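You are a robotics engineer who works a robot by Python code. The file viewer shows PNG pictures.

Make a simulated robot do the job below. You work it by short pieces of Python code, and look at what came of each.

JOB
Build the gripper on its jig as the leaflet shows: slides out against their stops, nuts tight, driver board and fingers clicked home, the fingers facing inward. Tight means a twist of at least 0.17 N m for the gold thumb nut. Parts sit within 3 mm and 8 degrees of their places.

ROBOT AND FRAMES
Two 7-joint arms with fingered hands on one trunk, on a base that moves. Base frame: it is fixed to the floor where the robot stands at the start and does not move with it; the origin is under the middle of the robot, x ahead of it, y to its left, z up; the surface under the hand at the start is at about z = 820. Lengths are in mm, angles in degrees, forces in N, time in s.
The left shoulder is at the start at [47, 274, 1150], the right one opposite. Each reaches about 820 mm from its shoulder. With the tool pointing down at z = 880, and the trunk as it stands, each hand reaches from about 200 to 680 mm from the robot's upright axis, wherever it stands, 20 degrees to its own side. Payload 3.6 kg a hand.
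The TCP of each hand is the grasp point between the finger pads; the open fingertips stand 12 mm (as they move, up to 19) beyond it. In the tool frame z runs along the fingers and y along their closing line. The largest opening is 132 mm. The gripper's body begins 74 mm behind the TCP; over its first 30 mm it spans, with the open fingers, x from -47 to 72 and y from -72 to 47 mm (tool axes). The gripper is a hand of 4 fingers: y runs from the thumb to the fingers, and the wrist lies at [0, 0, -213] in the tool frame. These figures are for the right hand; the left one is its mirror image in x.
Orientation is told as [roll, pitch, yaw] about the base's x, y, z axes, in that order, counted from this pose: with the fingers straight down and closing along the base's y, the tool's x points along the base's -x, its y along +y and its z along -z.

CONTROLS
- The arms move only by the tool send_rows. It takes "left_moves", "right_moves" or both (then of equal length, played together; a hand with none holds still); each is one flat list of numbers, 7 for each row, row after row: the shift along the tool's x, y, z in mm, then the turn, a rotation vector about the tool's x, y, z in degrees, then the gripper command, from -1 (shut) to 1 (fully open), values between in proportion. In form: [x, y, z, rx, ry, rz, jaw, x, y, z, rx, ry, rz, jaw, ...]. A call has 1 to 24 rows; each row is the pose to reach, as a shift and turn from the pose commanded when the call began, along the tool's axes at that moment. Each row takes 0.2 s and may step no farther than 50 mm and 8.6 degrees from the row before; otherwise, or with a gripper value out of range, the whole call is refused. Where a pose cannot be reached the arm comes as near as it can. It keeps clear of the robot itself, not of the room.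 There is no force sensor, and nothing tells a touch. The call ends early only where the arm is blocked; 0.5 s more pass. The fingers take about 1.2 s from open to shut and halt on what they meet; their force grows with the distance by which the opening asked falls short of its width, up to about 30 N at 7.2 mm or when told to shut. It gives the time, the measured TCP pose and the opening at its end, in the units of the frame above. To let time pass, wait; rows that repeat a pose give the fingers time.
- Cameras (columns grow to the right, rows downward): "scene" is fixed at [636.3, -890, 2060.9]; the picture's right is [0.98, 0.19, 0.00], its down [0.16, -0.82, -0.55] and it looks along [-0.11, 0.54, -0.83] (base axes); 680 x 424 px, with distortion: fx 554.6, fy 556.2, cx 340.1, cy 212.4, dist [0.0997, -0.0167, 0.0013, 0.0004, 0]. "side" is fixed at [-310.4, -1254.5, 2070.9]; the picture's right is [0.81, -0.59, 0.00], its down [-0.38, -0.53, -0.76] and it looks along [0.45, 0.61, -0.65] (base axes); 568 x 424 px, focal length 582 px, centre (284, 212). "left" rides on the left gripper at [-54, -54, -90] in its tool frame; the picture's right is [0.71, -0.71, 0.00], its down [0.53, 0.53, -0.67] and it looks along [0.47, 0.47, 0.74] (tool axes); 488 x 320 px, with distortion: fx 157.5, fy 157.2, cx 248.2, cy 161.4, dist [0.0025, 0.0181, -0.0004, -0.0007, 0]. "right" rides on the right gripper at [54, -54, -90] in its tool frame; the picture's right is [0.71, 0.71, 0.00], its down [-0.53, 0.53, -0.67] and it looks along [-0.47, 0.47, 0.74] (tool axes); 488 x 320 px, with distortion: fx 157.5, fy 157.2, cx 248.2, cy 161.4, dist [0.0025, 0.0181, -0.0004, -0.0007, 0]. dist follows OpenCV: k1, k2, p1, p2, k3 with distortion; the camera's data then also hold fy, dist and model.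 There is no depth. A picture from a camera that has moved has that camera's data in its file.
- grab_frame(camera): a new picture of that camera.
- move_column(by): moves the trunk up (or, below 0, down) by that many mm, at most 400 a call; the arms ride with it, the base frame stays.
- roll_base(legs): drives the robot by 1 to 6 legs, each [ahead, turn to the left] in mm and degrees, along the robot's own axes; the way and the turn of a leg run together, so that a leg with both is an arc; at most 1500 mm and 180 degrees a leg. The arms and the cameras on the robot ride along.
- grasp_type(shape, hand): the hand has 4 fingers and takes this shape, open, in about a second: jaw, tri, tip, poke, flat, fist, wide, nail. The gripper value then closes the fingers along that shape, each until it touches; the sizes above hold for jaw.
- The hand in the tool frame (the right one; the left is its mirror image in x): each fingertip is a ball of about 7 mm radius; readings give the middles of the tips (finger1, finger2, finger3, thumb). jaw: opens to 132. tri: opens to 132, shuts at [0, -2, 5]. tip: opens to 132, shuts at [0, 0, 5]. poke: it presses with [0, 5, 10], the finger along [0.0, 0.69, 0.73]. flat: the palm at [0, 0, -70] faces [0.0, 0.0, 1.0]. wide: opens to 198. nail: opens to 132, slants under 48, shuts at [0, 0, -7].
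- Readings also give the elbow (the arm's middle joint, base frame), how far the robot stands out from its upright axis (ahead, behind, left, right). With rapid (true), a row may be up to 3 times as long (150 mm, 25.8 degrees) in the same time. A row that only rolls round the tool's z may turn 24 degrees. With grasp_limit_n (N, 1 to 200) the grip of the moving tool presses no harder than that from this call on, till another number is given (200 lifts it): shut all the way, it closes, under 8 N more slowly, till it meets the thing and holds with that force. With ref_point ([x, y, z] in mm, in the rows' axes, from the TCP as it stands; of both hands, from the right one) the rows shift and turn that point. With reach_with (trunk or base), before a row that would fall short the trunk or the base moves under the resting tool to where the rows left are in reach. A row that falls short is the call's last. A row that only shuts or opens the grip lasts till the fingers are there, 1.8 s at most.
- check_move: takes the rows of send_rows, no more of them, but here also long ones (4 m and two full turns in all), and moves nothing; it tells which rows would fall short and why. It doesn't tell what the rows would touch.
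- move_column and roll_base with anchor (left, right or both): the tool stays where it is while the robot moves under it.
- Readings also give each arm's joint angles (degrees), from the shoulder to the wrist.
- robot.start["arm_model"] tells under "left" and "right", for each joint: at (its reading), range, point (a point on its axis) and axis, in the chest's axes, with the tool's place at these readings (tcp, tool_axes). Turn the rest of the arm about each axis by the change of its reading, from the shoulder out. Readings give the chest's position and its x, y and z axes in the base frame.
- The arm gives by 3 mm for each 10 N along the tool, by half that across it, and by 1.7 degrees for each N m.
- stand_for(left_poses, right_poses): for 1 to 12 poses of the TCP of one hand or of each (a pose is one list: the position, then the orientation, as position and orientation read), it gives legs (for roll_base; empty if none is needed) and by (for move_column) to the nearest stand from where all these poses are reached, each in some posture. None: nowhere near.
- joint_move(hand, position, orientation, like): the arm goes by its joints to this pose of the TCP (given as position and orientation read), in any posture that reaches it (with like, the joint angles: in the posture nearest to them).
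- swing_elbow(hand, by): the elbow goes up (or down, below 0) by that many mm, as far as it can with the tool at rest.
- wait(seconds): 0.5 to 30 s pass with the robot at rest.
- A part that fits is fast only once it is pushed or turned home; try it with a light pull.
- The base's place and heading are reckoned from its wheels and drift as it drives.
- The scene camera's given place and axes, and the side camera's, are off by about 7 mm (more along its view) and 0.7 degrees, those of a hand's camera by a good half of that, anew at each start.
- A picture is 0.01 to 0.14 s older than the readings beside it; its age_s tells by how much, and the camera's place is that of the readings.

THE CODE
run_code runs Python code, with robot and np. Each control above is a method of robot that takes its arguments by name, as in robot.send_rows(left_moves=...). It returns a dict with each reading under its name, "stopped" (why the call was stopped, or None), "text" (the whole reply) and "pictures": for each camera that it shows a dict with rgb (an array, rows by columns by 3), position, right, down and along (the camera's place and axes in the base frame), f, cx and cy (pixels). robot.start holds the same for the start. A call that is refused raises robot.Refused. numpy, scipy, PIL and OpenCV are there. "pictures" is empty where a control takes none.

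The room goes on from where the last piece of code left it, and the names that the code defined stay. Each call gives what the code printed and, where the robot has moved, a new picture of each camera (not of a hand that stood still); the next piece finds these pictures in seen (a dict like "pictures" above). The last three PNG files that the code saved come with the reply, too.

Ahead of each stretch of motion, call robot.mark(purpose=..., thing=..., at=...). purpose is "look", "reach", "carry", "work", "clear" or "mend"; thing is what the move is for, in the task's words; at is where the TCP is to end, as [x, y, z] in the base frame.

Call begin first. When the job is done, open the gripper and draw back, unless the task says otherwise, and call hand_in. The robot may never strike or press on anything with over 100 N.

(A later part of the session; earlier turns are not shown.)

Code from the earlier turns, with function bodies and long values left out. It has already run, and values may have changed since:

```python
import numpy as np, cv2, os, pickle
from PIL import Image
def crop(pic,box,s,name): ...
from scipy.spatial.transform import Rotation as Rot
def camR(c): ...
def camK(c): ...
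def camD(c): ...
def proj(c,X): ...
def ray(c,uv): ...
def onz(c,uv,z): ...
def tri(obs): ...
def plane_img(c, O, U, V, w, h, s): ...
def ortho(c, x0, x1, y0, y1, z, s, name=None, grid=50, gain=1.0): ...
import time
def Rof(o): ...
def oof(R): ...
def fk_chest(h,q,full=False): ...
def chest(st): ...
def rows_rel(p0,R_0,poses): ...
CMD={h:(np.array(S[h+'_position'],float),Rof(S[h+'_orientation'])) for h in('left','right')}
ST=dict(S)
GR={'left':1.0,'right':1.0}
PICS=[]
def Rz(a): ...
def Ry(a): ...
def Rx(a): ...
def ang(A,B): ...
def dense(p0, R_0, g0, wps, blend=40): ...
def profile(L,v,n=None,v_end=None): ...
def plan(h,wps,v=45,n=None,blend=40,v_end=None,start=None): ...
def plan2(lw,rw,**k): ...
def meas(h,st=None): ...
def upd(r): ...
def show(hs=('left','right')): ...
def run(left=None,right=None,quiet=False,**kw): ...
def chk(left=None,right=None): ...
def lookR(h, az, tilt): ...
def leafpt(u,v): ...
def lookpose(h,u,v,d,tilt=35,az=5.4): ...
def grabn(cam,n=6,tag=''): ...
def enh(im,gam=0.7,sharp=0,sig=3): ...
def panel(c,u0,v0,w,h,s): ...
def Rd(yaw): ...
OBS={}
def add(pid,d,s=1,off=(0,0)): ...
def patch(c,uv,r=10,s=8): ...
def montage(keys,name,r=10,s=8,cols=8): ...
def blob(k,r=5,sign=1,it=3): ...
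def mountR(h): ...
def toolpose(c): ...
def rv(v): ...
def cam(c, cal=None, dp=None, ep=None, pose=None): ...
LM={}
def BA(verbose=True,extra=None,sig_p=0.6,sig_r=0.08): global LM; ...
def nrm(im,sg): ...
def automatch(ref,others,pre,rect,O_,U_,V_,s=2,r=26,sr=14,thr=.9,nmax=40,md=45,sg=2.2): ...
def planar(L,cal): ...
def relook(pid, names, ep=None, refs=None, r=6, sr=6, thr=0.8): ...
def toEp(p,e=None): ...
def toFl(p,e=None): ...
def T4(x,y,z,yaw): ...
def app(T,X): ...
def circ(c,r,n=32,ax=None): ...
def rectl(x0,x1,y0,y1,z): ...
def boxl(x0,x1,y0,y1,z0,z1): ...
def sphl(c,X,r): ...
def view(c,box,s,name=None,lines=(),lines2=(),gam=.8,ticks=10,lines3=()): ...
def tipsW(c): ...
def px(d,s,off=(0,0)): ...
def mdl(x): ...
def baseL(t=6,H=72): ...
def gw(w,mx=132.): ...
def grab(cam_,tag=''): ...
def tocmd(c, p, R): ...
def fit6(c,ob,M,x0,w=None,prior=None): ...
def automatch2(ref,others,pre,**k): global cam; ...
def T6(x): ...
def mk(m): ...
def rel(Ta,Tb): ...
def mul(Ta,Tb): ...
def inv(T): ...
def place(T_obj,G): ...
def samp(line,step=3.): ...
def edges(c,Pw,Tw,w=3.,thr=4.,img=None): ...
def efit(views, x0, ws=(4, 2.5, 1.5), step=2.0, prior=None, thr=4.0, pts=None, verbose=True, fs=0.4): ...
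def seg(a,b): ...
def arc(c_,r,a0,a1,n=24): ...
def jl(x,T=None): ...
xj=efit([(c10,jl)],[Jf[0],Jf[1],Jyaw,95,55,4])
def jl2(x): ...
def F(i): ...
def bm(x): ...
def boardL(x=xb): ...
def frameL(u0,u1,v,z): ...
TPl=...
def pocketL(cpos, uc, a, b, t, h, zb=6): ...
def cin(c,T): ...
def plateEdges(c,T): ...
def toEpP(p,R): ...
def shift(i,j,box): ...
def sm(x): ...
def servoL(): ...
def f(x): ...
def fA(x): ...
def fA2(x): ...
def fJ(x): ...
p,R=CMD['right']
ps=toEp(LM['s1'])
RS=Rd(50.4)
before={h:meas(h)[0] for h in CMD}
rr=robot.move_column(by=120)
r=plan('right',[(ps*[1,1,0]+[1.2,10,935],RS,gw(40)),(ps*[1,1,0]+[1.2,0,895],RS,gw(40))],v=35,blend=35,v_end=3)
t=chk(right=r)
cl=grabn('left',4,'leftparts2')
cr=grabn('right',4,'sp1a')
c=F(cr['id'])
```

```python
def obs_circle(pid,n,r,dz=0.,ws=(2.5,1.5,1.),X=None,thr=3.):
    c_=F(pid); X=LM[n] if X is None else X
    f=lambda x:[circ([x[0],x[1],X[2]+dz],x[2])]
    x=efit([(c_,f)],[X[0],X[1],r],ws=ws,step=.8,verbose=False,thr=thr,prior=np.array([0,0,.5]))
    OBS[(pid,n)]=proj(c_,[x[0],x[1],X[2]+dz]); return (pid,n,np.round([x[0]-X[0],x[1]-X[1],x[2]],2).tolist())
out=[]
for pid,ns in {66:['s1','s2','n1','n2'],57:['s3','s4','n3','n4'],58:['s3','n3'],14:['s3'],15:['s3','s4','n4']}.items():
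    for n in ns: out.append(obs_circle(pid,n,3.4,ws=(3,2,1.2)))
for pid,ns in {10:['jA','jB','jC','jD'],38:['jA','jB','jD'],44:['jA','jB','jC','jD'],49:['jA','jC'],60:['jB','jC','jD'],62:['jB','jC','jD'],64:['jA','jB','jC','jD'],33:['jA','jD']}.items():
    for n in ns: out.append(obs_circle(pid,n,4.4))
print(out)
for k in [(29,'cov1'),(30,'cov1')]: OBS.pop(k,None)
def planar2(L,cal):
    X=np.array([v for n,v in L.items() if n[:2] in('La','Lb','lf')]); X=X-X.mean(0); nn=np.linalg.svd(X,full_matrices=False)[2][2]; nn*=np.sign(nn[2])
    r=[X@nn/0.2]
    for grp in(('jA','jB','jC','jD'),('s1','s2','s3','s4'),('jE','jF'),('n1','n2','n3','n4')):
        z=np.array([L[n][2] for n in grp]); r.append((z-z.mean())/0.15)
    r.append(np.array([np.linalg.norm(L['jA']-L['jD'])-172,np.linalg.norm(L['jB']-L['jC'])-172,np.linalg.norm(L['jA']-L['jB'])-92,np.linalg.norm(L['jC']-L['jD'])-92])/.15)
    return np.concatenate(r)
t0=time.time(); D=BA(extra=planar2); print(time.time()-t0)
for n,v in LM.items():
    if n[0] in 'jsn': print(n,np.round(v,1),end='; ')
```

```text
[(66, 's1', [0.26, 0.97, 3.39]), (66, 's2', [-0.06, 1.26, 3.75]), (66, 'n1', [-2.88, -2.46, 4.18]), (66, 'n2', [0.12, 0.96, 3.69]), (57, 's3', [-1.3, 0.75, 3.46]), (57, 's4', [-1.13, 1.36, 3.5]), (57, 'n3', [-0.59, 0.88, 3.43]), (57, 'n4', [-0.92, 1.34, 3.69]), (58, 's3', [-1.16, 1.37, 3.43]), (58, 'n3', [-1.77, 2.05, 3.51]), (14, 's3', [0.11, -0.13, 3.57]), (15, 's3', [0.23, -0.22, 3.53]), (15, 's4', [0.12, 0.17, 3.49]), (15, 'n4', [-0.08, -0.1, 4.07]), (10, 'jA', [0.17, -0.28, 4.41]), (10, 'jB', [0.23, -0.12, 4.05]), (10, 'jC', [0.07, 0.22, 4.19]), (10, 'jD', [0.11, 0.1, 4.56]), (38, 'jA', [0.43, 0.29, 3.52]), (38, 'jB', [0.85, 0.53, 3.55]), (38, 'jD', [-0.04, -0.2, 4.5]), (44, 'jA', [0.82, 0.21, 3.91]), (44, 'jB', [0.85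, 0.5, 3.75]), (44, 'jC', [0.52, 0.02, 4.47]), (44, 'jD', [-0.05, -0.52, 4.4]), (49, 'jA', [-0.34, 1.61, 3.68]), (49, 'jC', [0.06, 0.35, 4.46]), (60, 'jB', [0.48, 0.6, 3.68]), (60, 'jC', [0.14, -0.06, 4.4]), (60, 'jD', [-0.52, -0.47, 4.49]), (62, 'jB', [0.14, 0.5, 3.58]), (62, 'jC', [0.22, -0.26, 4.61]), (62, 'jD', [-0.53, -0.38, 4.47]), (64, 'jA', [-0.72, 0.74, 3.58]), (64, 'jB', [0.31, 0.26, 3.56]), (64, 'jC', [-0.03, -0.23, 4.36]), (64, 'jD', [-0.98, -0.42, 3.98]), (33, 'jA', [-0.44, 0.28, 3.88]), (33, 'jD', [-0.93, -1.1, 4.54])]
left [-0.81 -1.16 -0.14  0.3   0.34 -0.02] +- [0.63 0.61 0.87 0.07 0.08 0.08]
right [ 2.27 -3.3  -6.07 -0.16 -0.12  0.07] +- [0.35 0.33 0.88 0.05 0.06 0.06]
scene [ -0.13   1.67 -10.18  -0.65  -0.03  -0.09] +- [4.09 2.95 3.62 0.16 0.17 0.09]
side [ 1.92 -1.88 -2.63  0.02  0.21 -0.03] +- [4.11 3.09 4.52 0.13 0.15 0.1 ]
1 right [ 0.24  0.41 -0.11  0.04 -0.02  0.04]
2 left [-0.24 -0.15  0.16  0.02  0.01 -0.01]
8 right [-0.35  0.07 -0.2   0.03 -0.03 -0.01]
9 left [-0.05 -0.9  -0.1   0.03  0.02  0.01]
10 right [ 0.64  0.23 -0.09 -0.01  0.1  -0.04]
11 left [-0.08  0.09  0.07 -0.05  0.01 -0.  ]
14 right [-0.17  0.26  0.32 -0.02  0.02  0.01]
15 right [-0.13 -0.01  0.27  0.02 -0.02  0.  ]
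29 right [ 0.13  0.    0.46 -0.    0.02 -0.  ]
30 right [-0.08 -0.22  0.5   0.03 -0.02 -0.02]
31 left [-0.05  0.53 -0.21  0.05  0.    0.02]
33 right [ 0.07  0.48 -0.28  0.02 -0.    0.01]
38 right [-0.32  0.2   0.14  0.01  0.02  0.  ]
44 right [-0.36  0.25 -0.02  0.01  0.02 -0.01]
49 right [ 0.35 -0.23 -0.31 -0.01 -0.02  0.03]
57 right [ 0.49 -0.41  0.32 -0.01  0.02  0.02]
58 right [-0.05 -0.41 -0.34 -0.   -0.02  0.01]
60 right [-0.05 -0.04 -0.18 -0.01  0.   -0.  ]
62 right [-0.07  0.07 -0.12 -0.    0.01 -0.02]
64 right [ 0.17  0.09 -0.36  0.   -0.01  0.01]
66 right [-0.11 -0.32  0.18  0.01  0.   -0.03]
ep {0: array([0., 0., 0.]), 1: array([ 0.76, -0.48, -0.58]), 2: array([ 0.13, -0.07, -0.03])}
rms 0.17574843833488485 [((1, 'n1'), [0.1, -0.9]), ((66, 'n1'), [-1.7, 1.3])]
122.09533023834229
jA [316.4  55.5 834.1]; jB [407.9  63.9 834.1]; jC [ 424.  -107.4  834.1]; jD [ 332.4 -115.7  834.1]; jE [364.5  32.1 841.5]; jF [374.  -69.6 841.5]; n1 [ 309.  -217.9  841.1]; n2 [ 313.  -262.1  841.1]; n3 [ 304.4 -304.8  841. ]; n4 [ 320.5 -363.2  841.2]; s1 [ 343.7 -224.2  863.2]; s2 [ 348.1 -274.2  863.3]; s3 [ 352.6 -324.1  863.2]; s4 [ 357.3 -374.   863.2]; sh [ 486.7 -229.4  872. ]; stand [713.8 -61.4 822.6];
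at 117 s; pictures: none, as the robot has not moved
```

```python
OBS.pop((66,'n1')); LM['n1']=np.array([310.3,-216.4,841.1])
p=toEp(LM['s1'])*[1,1,0]+[1.1,-0.6,859.5]
run(right=plan('right',[(p+[0,0,15],RS,gw(32)),(p,RS,gw(30))],v=13,v_end=2)); print(ST['right_fingertips'])
cr=grabn('right',2,'sp1b'); c=F(cr['id']); print(c['id'],c['tool'][0],oof(c['tool'][1]))
def topfit(c,X,r=3.5,ws=(3,2,1.2)):
    x=efit([(c,lambda x:[circ([x[0],x[1],X[2]],x[2])])],[X[0],X[1],r],ws=ws,step=.8,verbose=False,prior=np.array([0,0,.5])); return np.array([x[0],x[1],X[2]]),x[2]
X,rr_=topfit(c,LM['s1']); print(X,rr_,'off',X-c['tool'][0])
view(c,(210,110,290,190),12,'a.png',[circ(X,7.5),circ(X,rr_),circ(X-[0,0,37],7.5)],[sphl(c,Y,7) for Y in tipsW(c)],gam=.7);
```

```text
right t 118.4 pos [ 344.8 -224.2  860.2] ori [0.0, -0.1, 50.3] w 29.7 | meas-cmd [0.  0.3 0.7] [ 0.1 -0.1 -0.1] q [41.8, 68.4, -75.0, 131.0, 56.4, -74.0, -54.1]
[[21.6, -0.1, 5.2], [-0.5, 21.9, 6.7], [-22.0, -0.1, 4.8], [-0.5, -21.8, 4.8]]
67 [ 343.88914551 -224.50349926  859.96877342] [-2.07059882e-02 -6.04849825e-02  5.02511415e+01]
[ 342.97166026 -224.17942486  863.21714736] 3.6033430332621705 off [-0.91748525  0.3240744   3.24837394]
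at 118 s; pictures: scene, right, side, a.png
```

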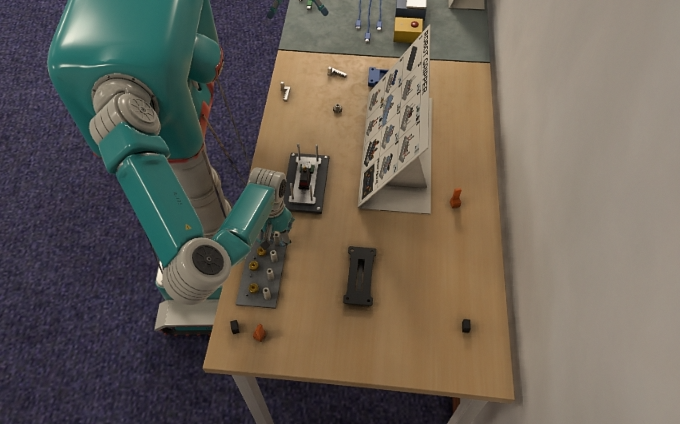

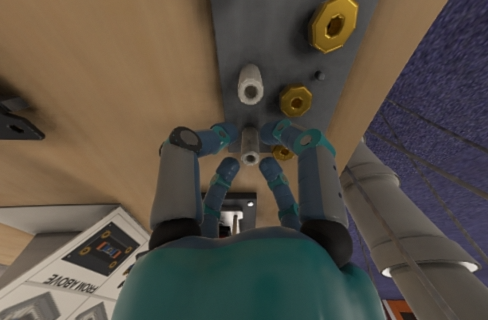

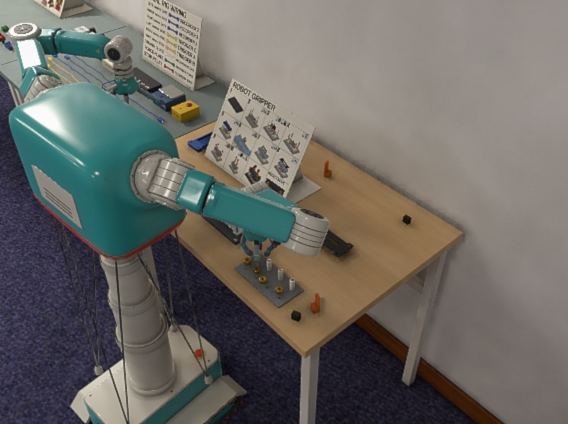

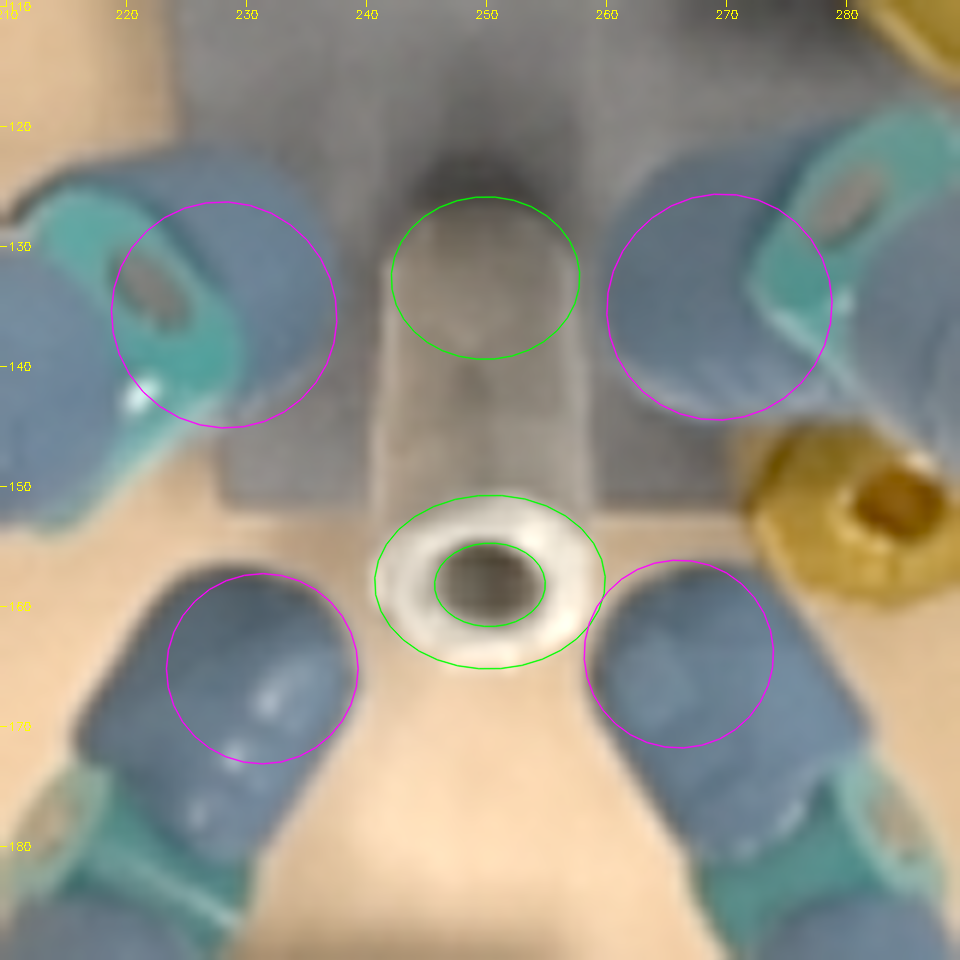

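```python
p,R=CMD['right']; p=p+[-.8,.3,0]
run(right=[(p,R,GR['right']),(p,R,-1),(p,R,-1)],grasp_limit_n=10); print(ST['right_fingertips'])
cr=grabn('right',2,'sp1c')
TA=T4(370.1,-26.1,834,95.4)
def stud(u,v): return app(TA,[u,v,72.6])
sp=stud(66,-25); robot.mark(purpose='carry',thing='spacer',at=[float(sp[0]),float(sp[1]),875])
q=toEp(sp)*[1,1,0]+[1,0,0]
r=plan('right',[(p+[0,0,30],R,-1),([385,-150,956],R,-1),(q+[0,0,960],R,-1)],v=32,blend=25,v_end=3)
print(len(r)); t=chk(right=r)
if 'every row' in t:
    run(right=r); print(ST['right_fingertips'])
    cr=grabn('right',4,'sp1d'); c=F(cr['id']); print(c['id'],c['tool'][0],oof(c['tool'][1]))
    view(c,(190,40,340,190),8,'a.png',[app(TA,l) for l in baseL(6,72.6)],jl(xj),gam=.6);
    Image.fromarray(np.hstack([view(F(cr['id']-1),(220,105,280,180),12,None,gam=.6),view(c,(220,105,280,180),12,None,gam=.6)])).save('b.png')
```

```text
right t 120.2 pos [ 343.6 -224.   860.5] ori [0.0, -0.1, 50.3] w 11.3 | meas-cmd [-0.4  0.2  1. ] [ 0.1 -0.1 -0.1] q [41.7, 68.4, -75.1, 131.0, 56.3, -73.9, -54.0]
[[9.8, -0.5, 5.6], [-0.4, 10.0, 5.1], [-13.0, -0.3, 5.0], [0.5, -13.0, 5.1]]
13
every row is in reach
right t 123.4 pos [389.1  42.  960. ] ori [0.0, -0.1, 50.3] w 11.9 | meas-cmd [-0.5 -0.2  0. ] [ 0.1 -0.1 -0.1] q [70.1, 24.6, -70.4, 102.1, 73.1, -92.6, -40.8]
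[[9.8, -0.5, 5.6], [-0.4, 10.0, 5.1], [-13.0, -0.3, 5.0], [0.5, -13.0, 5.1]]
69 [389.21476995  42.80442532 960.69722361] [-0.10406274 -0.09787407 50.22990444]
at 123 s; pictures: scene, right, side, a.png, b.png
```

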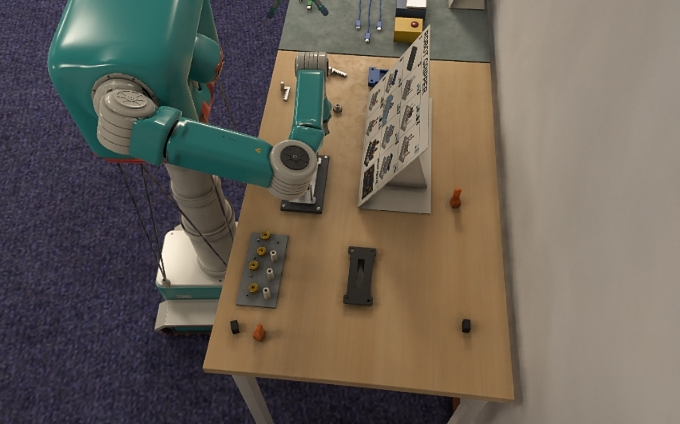

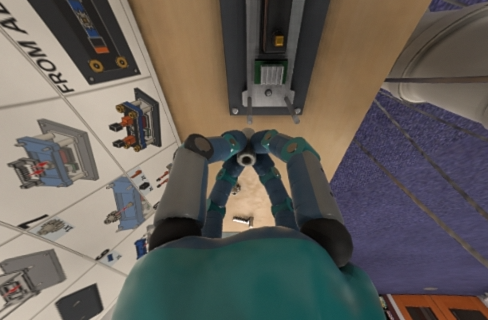

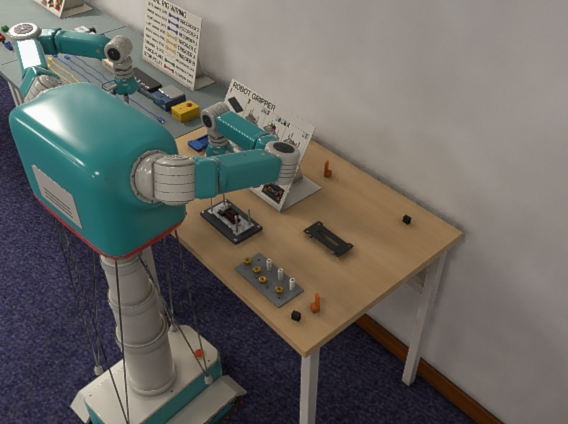

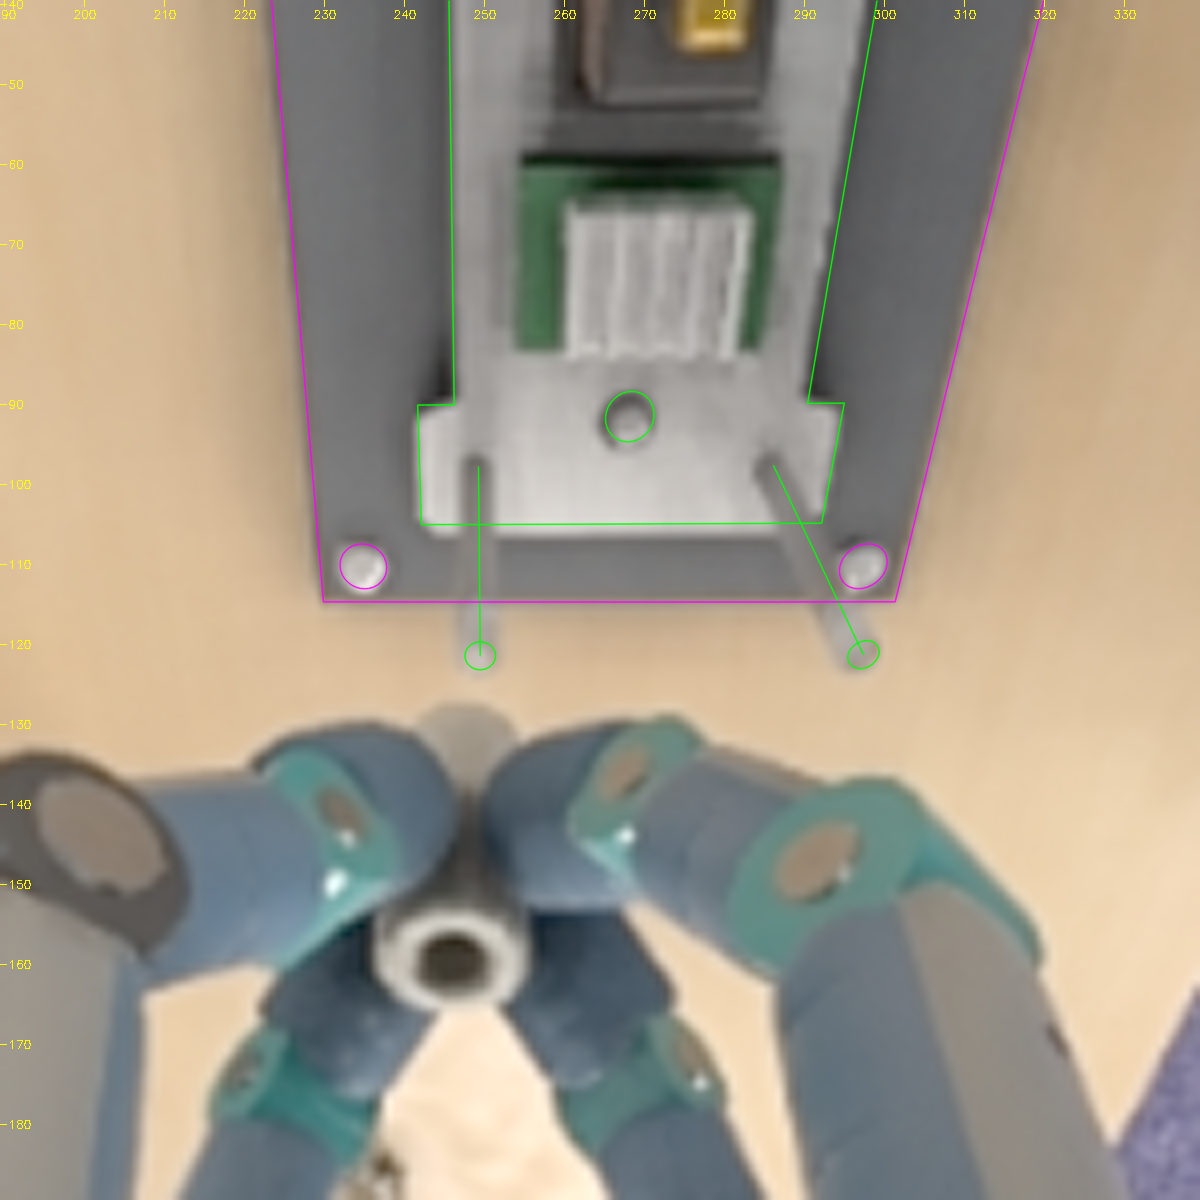

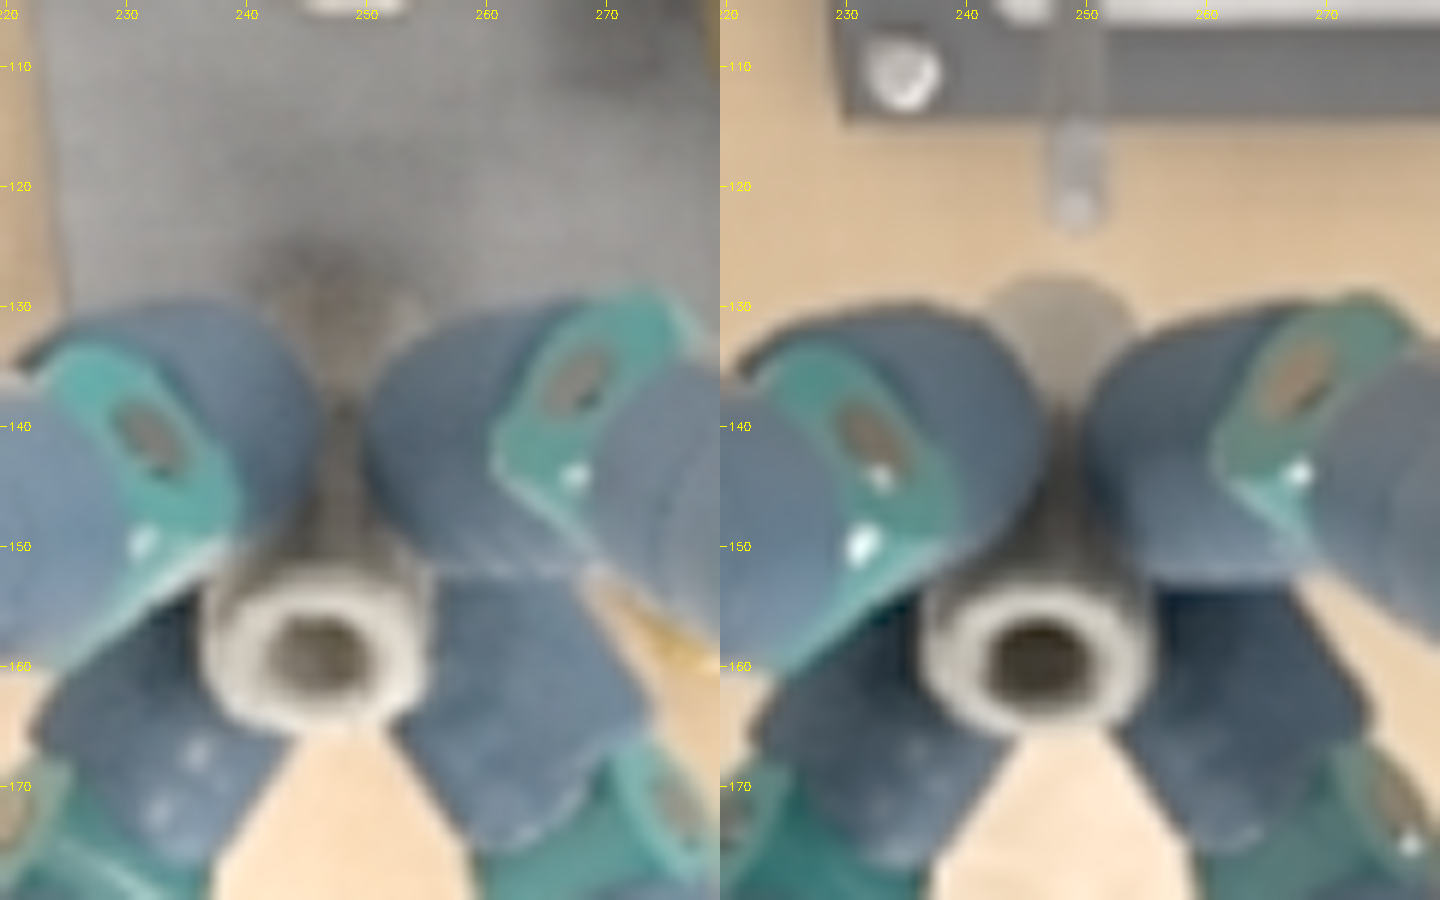

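```python
def neararc(c,X,r,half=70):
    d=c['position']-X; a=np.degrees(np.arctan2(d[1],d[0])); return arc(X,r,a-half,a+half)
def cylsides(c,A,B,r,t0=0.,t1=1.):
    A=np.asarray(A,float);B=np.asarray(B,float); ax=(B-A)/np.linalg.norm(B-A); d=c['position']-A; d=d-ax*(d@ax); L=np.linalg.norm(d); d/=L; n=np.cross(ax,d)
    return [seg(A+(B-A)*t0+o,A+(B-A)*t1+o) for o in(d*r*r/L+sg*n*r*np.sqrt(1-(r/L)**2) for sg in(-1,1))]
vs=[(F(i),(lambda x,i=i,n=n:[neararc(F(i),LM[n]-[0,0,x[0]],x[1])]+cylsides(F(i),LM[n]-[0,0,x[0]],LM[n],x[1],.1,.6))) for i,n in((57,'s4'),(57,'s3'),(58,'s3'),(66,'s2'),(66,'s1'),(15,'s3'))]
xsp=efit(vs,[37.5,7.4],ws=(2.5,1.5),step=1,thr=2.5); SL,SR=xsp
def spacerfit(c,rad=0.,show=None):
    # unknowns: top lateral, top height, bottom lateral, bottom radial (tool frame); top radial from the fingers
    p,R=c['tool']; h=c['cam']; tips=np.array(c['st'][h+'_fingertips']); mid=np.array([(tips[0,0]+tips[2,0])/2,(tips[1,1]+tips[3,1])/2,0])
    rt=mountR(h)[0]; far=mountR(h)[2]*[1,1,0]; far/=np.linalg.norm(far); z=np.array([0,0,1.])
    def ends(x): return p+R@(rt*x[0]+far*x[4]-z*x[1]),p+R@(rt*x[2]+far*x[3]+z*(SL-x[1]))
    def f(x):
        A,B=ends(x); return [circ(A,3.55),neararc(c,A,SR,180)[[0,1,2,3,4,5]],neararc(c,A,SR,180)[-6:],neararc(c,B,SR,42)]
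    x=efit([(c,f)],[mid@rt,4.5,mid@rt*.6,mid@far,mid@far],ws=(3,1.8,1.2),step=.7,prior=np.array([0,.1,0,.3,3.]),verbose=False,thr=2.5)
    print('mid lat,rad',round(mid@rt,2),round(mid@far,2),'| top lat %.2f h %.2f bottom lat %.2f rad %.2f top rad %.2f'%tuple(x))
    return ends(x),f(x)
def studfit(c,u,v,extra=True):
    # plate pose from its outline, the jig screws, and the studs' shanks
    sg=np.sign(u)
    def f(x):
        T=T4(x[0],x[1],x[2],x[3]); L=[]
        for vv in(-25,25): L+=cylsides(c,app(T,[u,vv,6]),app(T,[u,vv,72.6]),2.75,.08,.8)
        L+=[app(T,l) for l in [seg([sg*77,-18,6],[sg*77,18,6]),seg([sg*58,-34.7,6],[sg*73,-34.7,6]),seg([sg*58,34.7,6],[sg*73,34.7,6]),seg([sg*52,28,6],[sg*20,28,6]),seg([sg*52,-28,6],[sg*20,-28,6])]]
        return L
    x=efit([(c,f)],[TA[0][0],TA[0][1],834,95.4],ws=(2.5,1.5,1.),step=1.5,prior=np.array([0,0,1.,0]))
    return T4(*x),f(x)
(A,B),L1=spacerfit(c); Tq,L2=studfit(c,66,-25); tip=app(Tq,[66,-25,72.6]); print('bottom-tip',B-tip,'axis',(A-B)/SL)
view(c,(215,80,310,175),13,'a.png',L1,L2+[circ(tip,2.2)],gam=.6);
```

```text
efit [36.1, 7.53] n 323 / 336 med 0.26 rms 0.4 sd [0.14, 0.02]
mid lat,rad -2.19 0.07 | top lat -2.37 h 4.73 bottom lat -1.59 rad 0.51 top rad 0.11
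efit [370.62, -25.32, 834.2, 95.57] n 200 / 214 med 0.13 rms 0.19 sd [0.15, 0.14, 0.29, 0.14]
bottom-tip [ 1.73597414  0.67462646 22.52790649] axis [ 0.02009782 -0.00936488  1.00005171]
at 123 s; pictures: a.png
```

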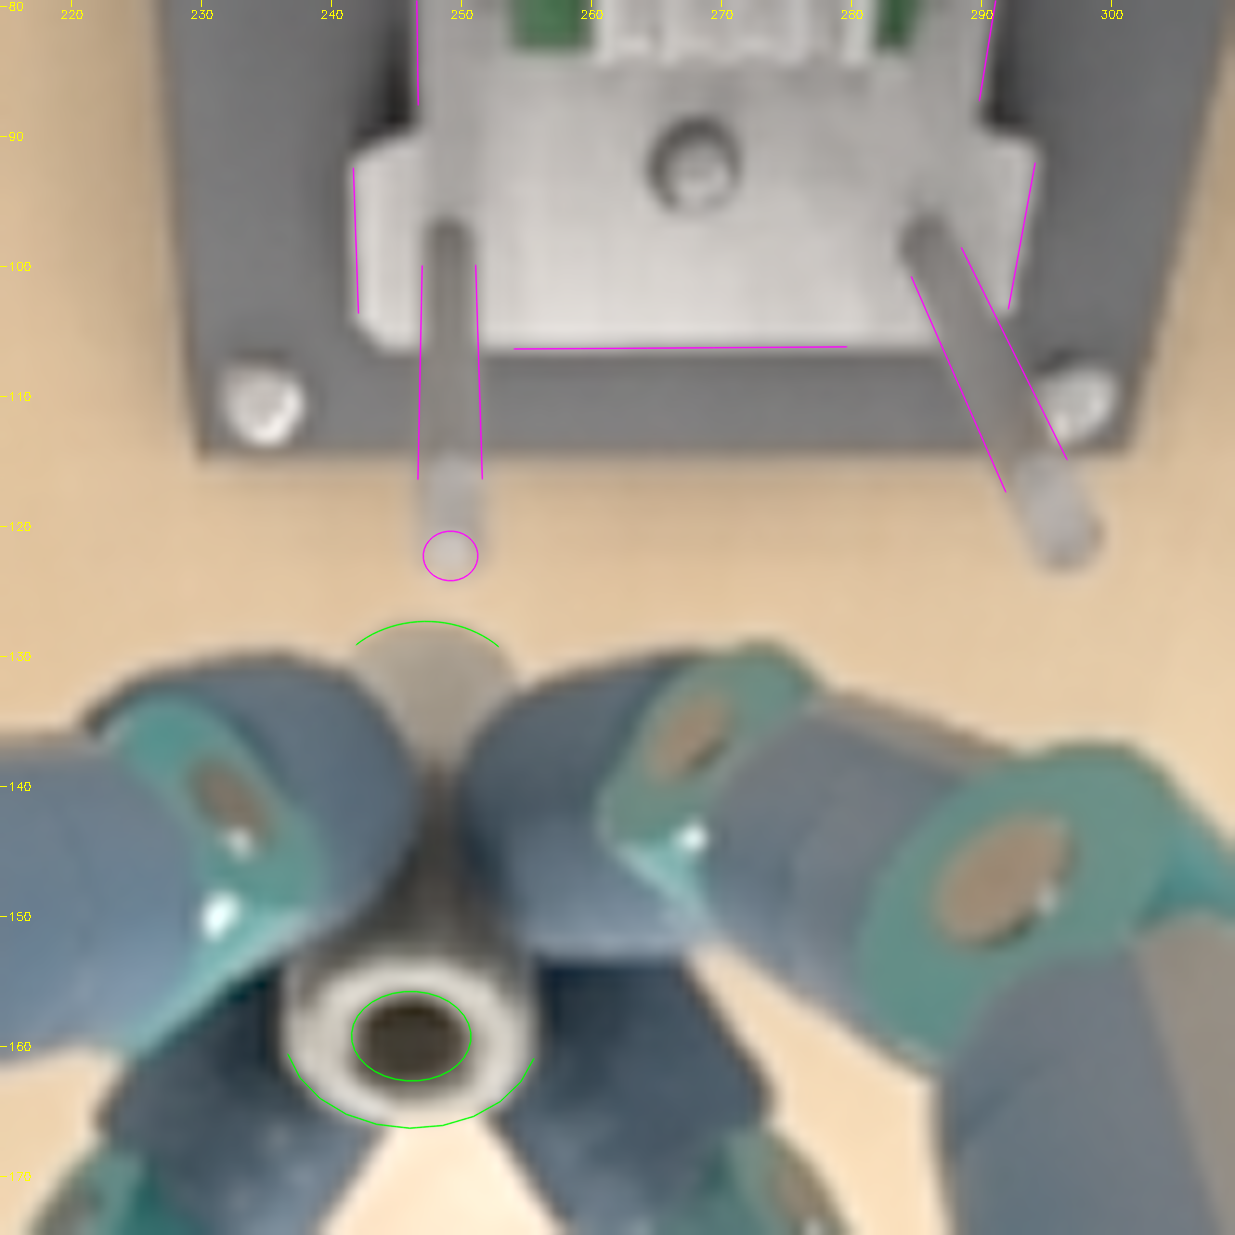

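```python
def align(c,A,B,tip,gap,h='right',k=1.0):
    # command that puts the lower end B upright, gap over tip (frame of picture c)
    tp,tR=c['tool']; ax=(A-B)/np.linalg.norm(A-B); Q=Rot.from_rotvec(np.cross(ax,[0,0,1])*k).as_matrix()
    p=tip+[0,0,gap]+Q@(tp-B); cp,cR=c['cmd']; return cp+(p-tp),Q@cR
p,R=align(c,A,B,tip+[0,-.45,0],4.,k=.8)
run(right=plan('right',[(p+[0,0,6],R,-1),(p,R,-1)],v=7,v_end=1.2)); print(ST['right_fingertips'])
cr=grabn('right',4,'sp1e'); c=F(cr['id']); print(c['id'],c['tool'][0],oof(c['tool'][1]))
(A,B),L1=spacerfit(c); Tq,L2=studfit(c,66,-25); tip=app(Tq,[66,-25,72.6]); print('bottom-tip',B-tip,'axis',(A-B)/SL)
view(c,(215,80,315,175),13,'a.png',L1,L2+[circ(tip,2.2),circ(app(Tq,[66,25,72.6]),2.2)],gam=.6);
```

```text
right t 124.9 pos [386.5  41.8 940.8] ori [-0.7, -0.2, 50.2] w 11.4 | meas-cmd [-0.9  0.5 -0.6] [ 0.1  0.3 -0.2] q [68.7, 23.8, -72.4, 101.3, 70.7, -91.2, -40.7]
[[9.8, -0.5, 5.6], [1.1, 11.0, 5.9], [-12.0, -0.2, 4.8], [-0.1, -12.4, 4.6]]
70 [386.1603877   42.03302792 940.4450488 ] [-0.79358883 -0.13700213 50.2184745 ]
mid lat,rad -1.27 0.28 | top lat -1.98 h 4.33 bottom lat -1.65 rad 0.54 top rad 0.31
efit [369.77, -25.72, 833.37, 95.6] n 194 / 214 med 0.13 rms 0.23 sd [0.15, 0.15, 0.3, 0.14]
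bottom-tip [-0.06292515  0.09827136  2.72603394] axis [-0.00235313  0.00139248  1.00006036]
at 125 s; pictures: scene, right, side, a.png
```

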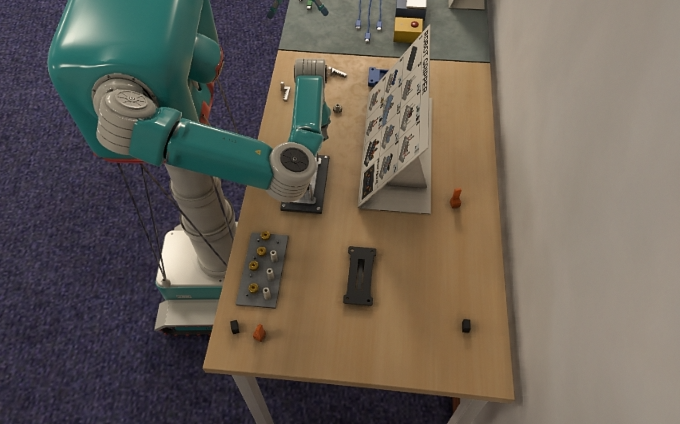

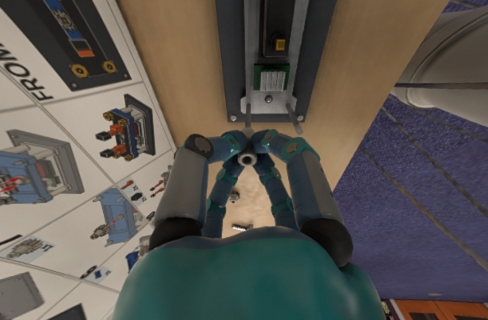

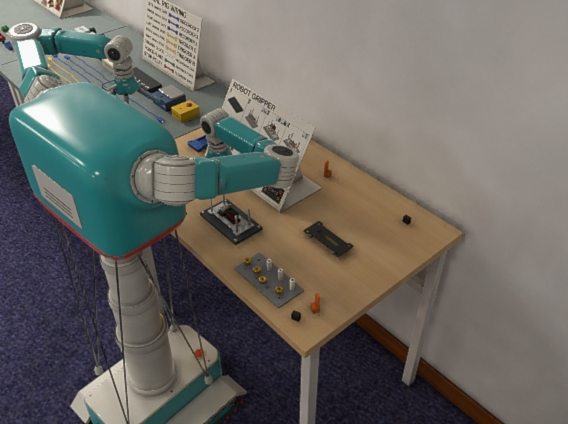

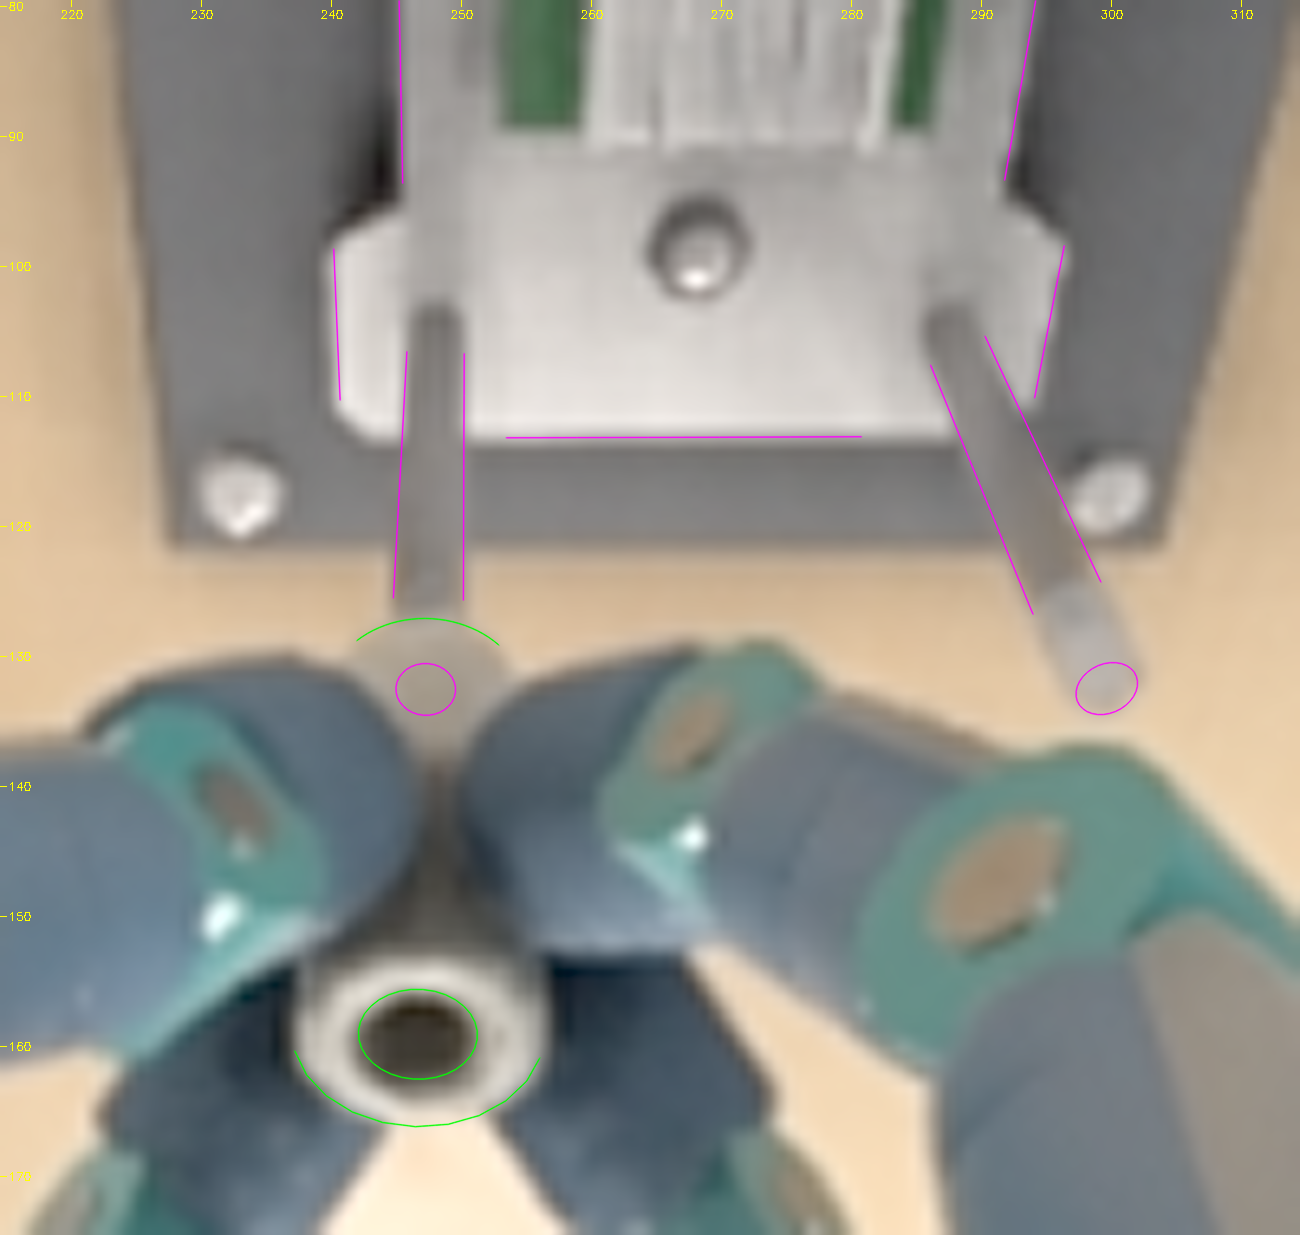

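```python
p,R=CMD['right']; p=p+[0,-.3,0]
run(right=[(p+[0,0,-d],R,-1) for d in(1.5,3.5,6,9,12)])
cr=grabn('right',2,'sp1f'); c=F(cr['id']); print(c['id'],c['tool'][0],oof(c['tool'][1]))
(A,B),L1=spacerfit(c); Tq,L2=studfit(c,66,-25); tip=app(Tq,[66,-25,72.6]); print('bottom-tip',B-tip,'axis',(A-B)/SL)
view(c,(215,80,315,175),9,'a.png',L1,L2+[circ(tip,2.2),circ(app(Tq,[66,25,72.6]),2.2)],gam=.6);
```

```text
right t 126.4 pos [385.7  40.4 928.4] ori [-0.7, -0.2, 50.2] w 11.0 | meas-cmd [-1.7 -0.6 -1. ] [ 0.1  0.3 -0.2] q [67.6, 23.7, -73.4, 100.9, 69.4, -90.2, -41.0]
71 [385.60571339  40.28170153 928.23237387] [-0.73610416 -0.15990832 50.1126758 ]
mid lat,rad -0.57 -0.14 | top lat -1.35 h 4.71 bottom lat 2.07 rad -0.00 top rad -0.12
efit [369.98, -26.22, 833.74, 95.6] n 191 / 214 med 0.13 rms 0.21 sd [0.13, 0.13, 0.25, 0.13]
bottom-tip [-4.49991198 -1.9963716  -9.52621782] axis [0.08279645 0.01119633 1.00098259]
at 126 s; pictures: scene, right, side, a.png
```

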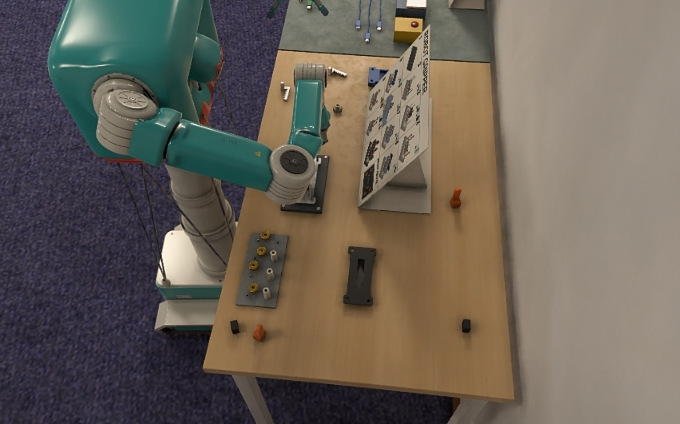

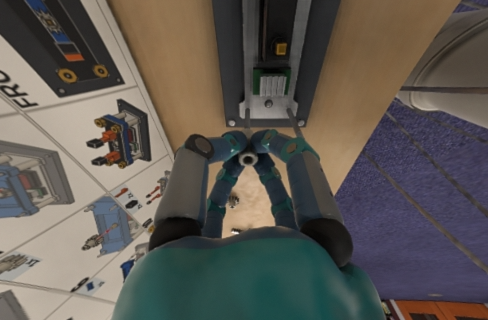

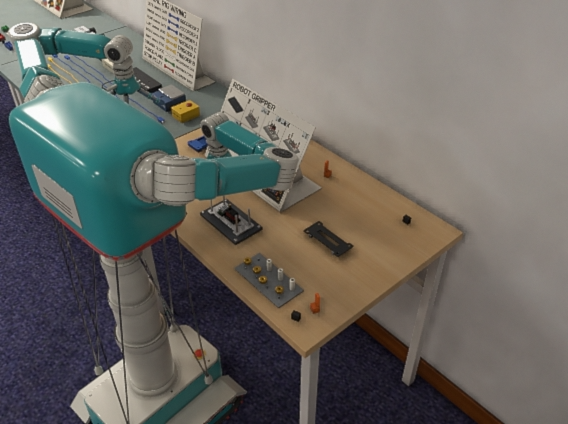

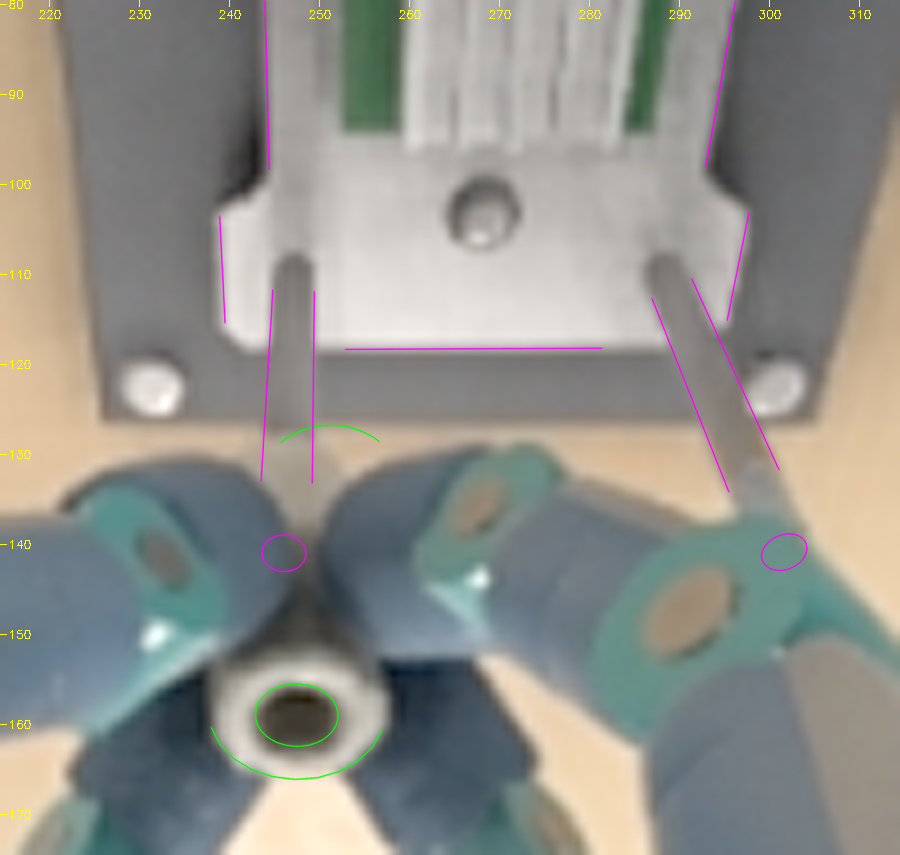

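```python
import inspect
p,R=CMD['right']
tgt=p+np.array([0.6,0.4,-57.5])
robot.mark(purpose='carry',thing='spacer',at=[float(v) for v in tgt])
pl=plan('right',[(p+[0.6,0.4,-12],R,-1),(tgt,R,-1)],v=14,blend=5)
print(len(pl))
r=run(right=pl)
c=grabn('right',4,'s1 down'); i=len(PICS)-1; c=F(i); print(i)
view(c,(150,60,350,260),4,'a.png',lines=[circ(app(TA,[66,-25,6]),7.5),circ(app(TA,[66,-25,42]),7.5)])
```

```text
6
right t 128.1 pos [387.8  39.9 871.5] ori [-0.7, -0.1, 50.3] w 11.1 | meas-cmd [-0.2 -1.5 -0.4] [ 0.1  0.3 -0.1] q [63.3, 21.4, -77.5, 95.1, 64.2, -84.8, -43.9]
72
at 128 s; pictures: scene, right, side, a.png
```

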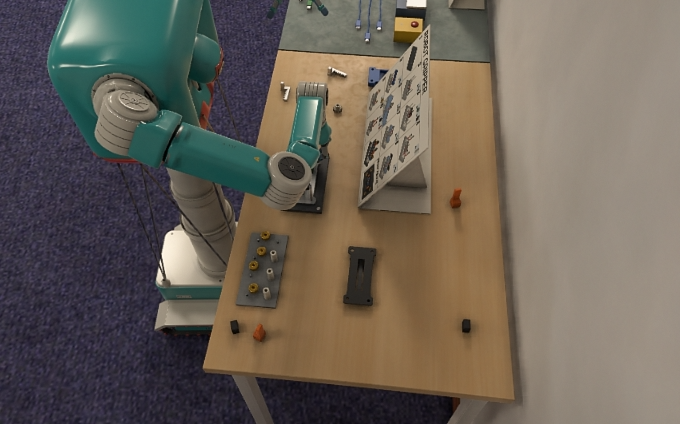

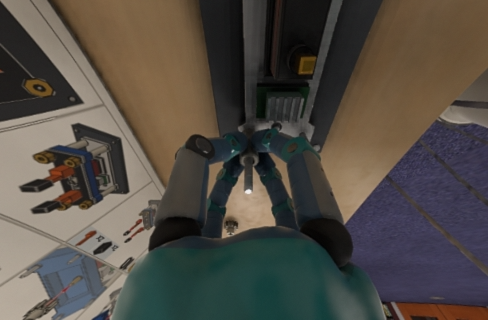

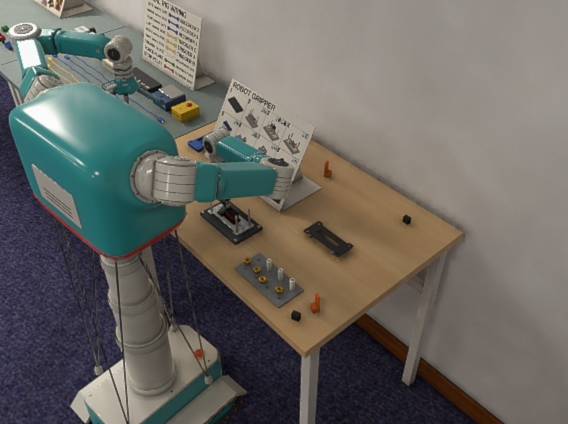

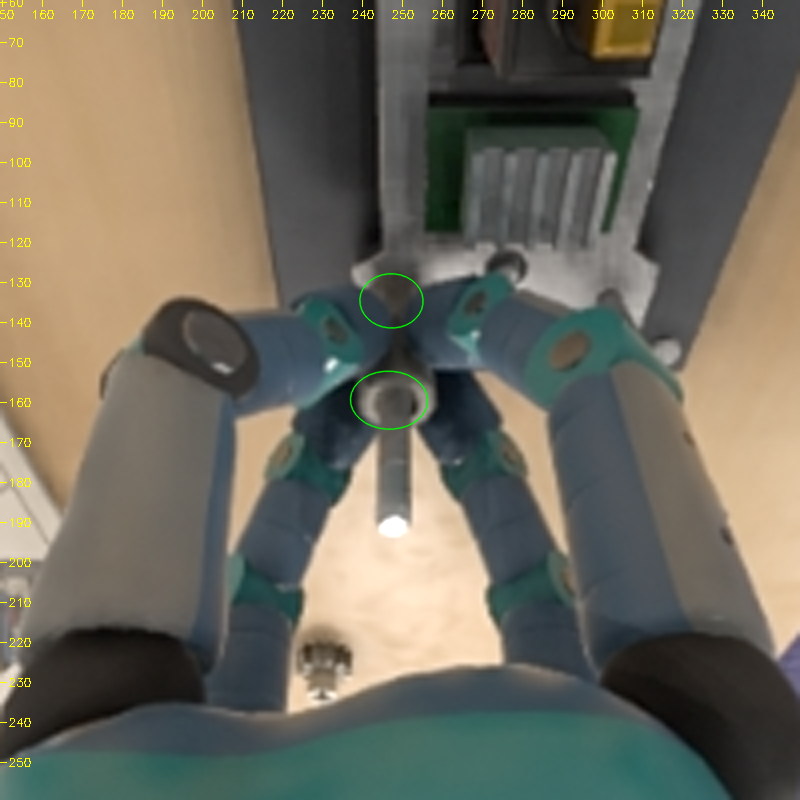

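```python
p,R=CMD['right']
g=gw(30)
robot.mark(purpose='clear',thing='spacer',at=[float(p[0]),float(p[1]),935.])
r=run(right=[(p,R,g)],quiet=True)
s2=np.array([348.1,-274.2,859.5])
robot.mark(purpose='reach',thing='spacer',at=[float(v) for v in s2])
pl=plan('right',[([p[0],p[1],945],RS,g),([s2[0],s2[1],945],RS,g),(s2+[0,0,0],RS,g)],v=45,blend=25,v_end=10)
print(len(pl)); t=chk(right=pl)
if 'every row' in t: r=run(right=pl)
c=grabn('right',4,'s2 grasp'); i=len(PICS)-1; c=F(i); print(i)
X,rr_=topfit(c,[348.1,-274.2,863.2]); print(X,rr_,c['tool'][0])
view(c,(150,60,350,260),4,'a.png',lines=[circ(X,7.5),circ(X,3.5)])
```

```text
13
every row is in reach
right t 132.5 pos [ 349.3 -273.8  858.1] ori [-0.1, 0.0, 50.3] w 30.6 | meas-cmd [ 1.2  0.4 -1.4] [-0.1 -0.1 -0.1] q [40.0, 78.2, -75.3, 131.3, 58.9, -66.9, -61.2]
Traceback (most recent call last):
  File "code49", line 2, in F
    def F(i): return cam(i,ep=EP[PICS[i].get('ep',0)])
                     ~~~^^^^^^^^^^^^^^^^^^^^^^^^^^^^^^
  File "code16", line 24, in cam
    if 'tp' not in c: c['tp']=toolpose(c)
                              ~~~~~~~~^^^
  File "code16", line 13, in toolpose
    h=c['cam']; p,R=meas(h,c['st']); R2=camR(c).T@mountR(h); u,_,vt=np.linalg.svd(R2); R2=u@vt
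                                                  ~~~~~~^^^
  File "code16", line 8, in mountR
    sx={'left':-1,'right':1}[h]; far=np.array([-sx*s2,s2,0]); z=np.array([0,0,1.])
                                     ~~~~~~~~^^^^^^^^^^^^^^^
ValueError: setting an array element with a sequence. The requested array has an inhomogeneous shape after 1 dimensions. The detected shape was (3,) + inhomogeneous part.
at 132 s; pictures: scene, right, side
```

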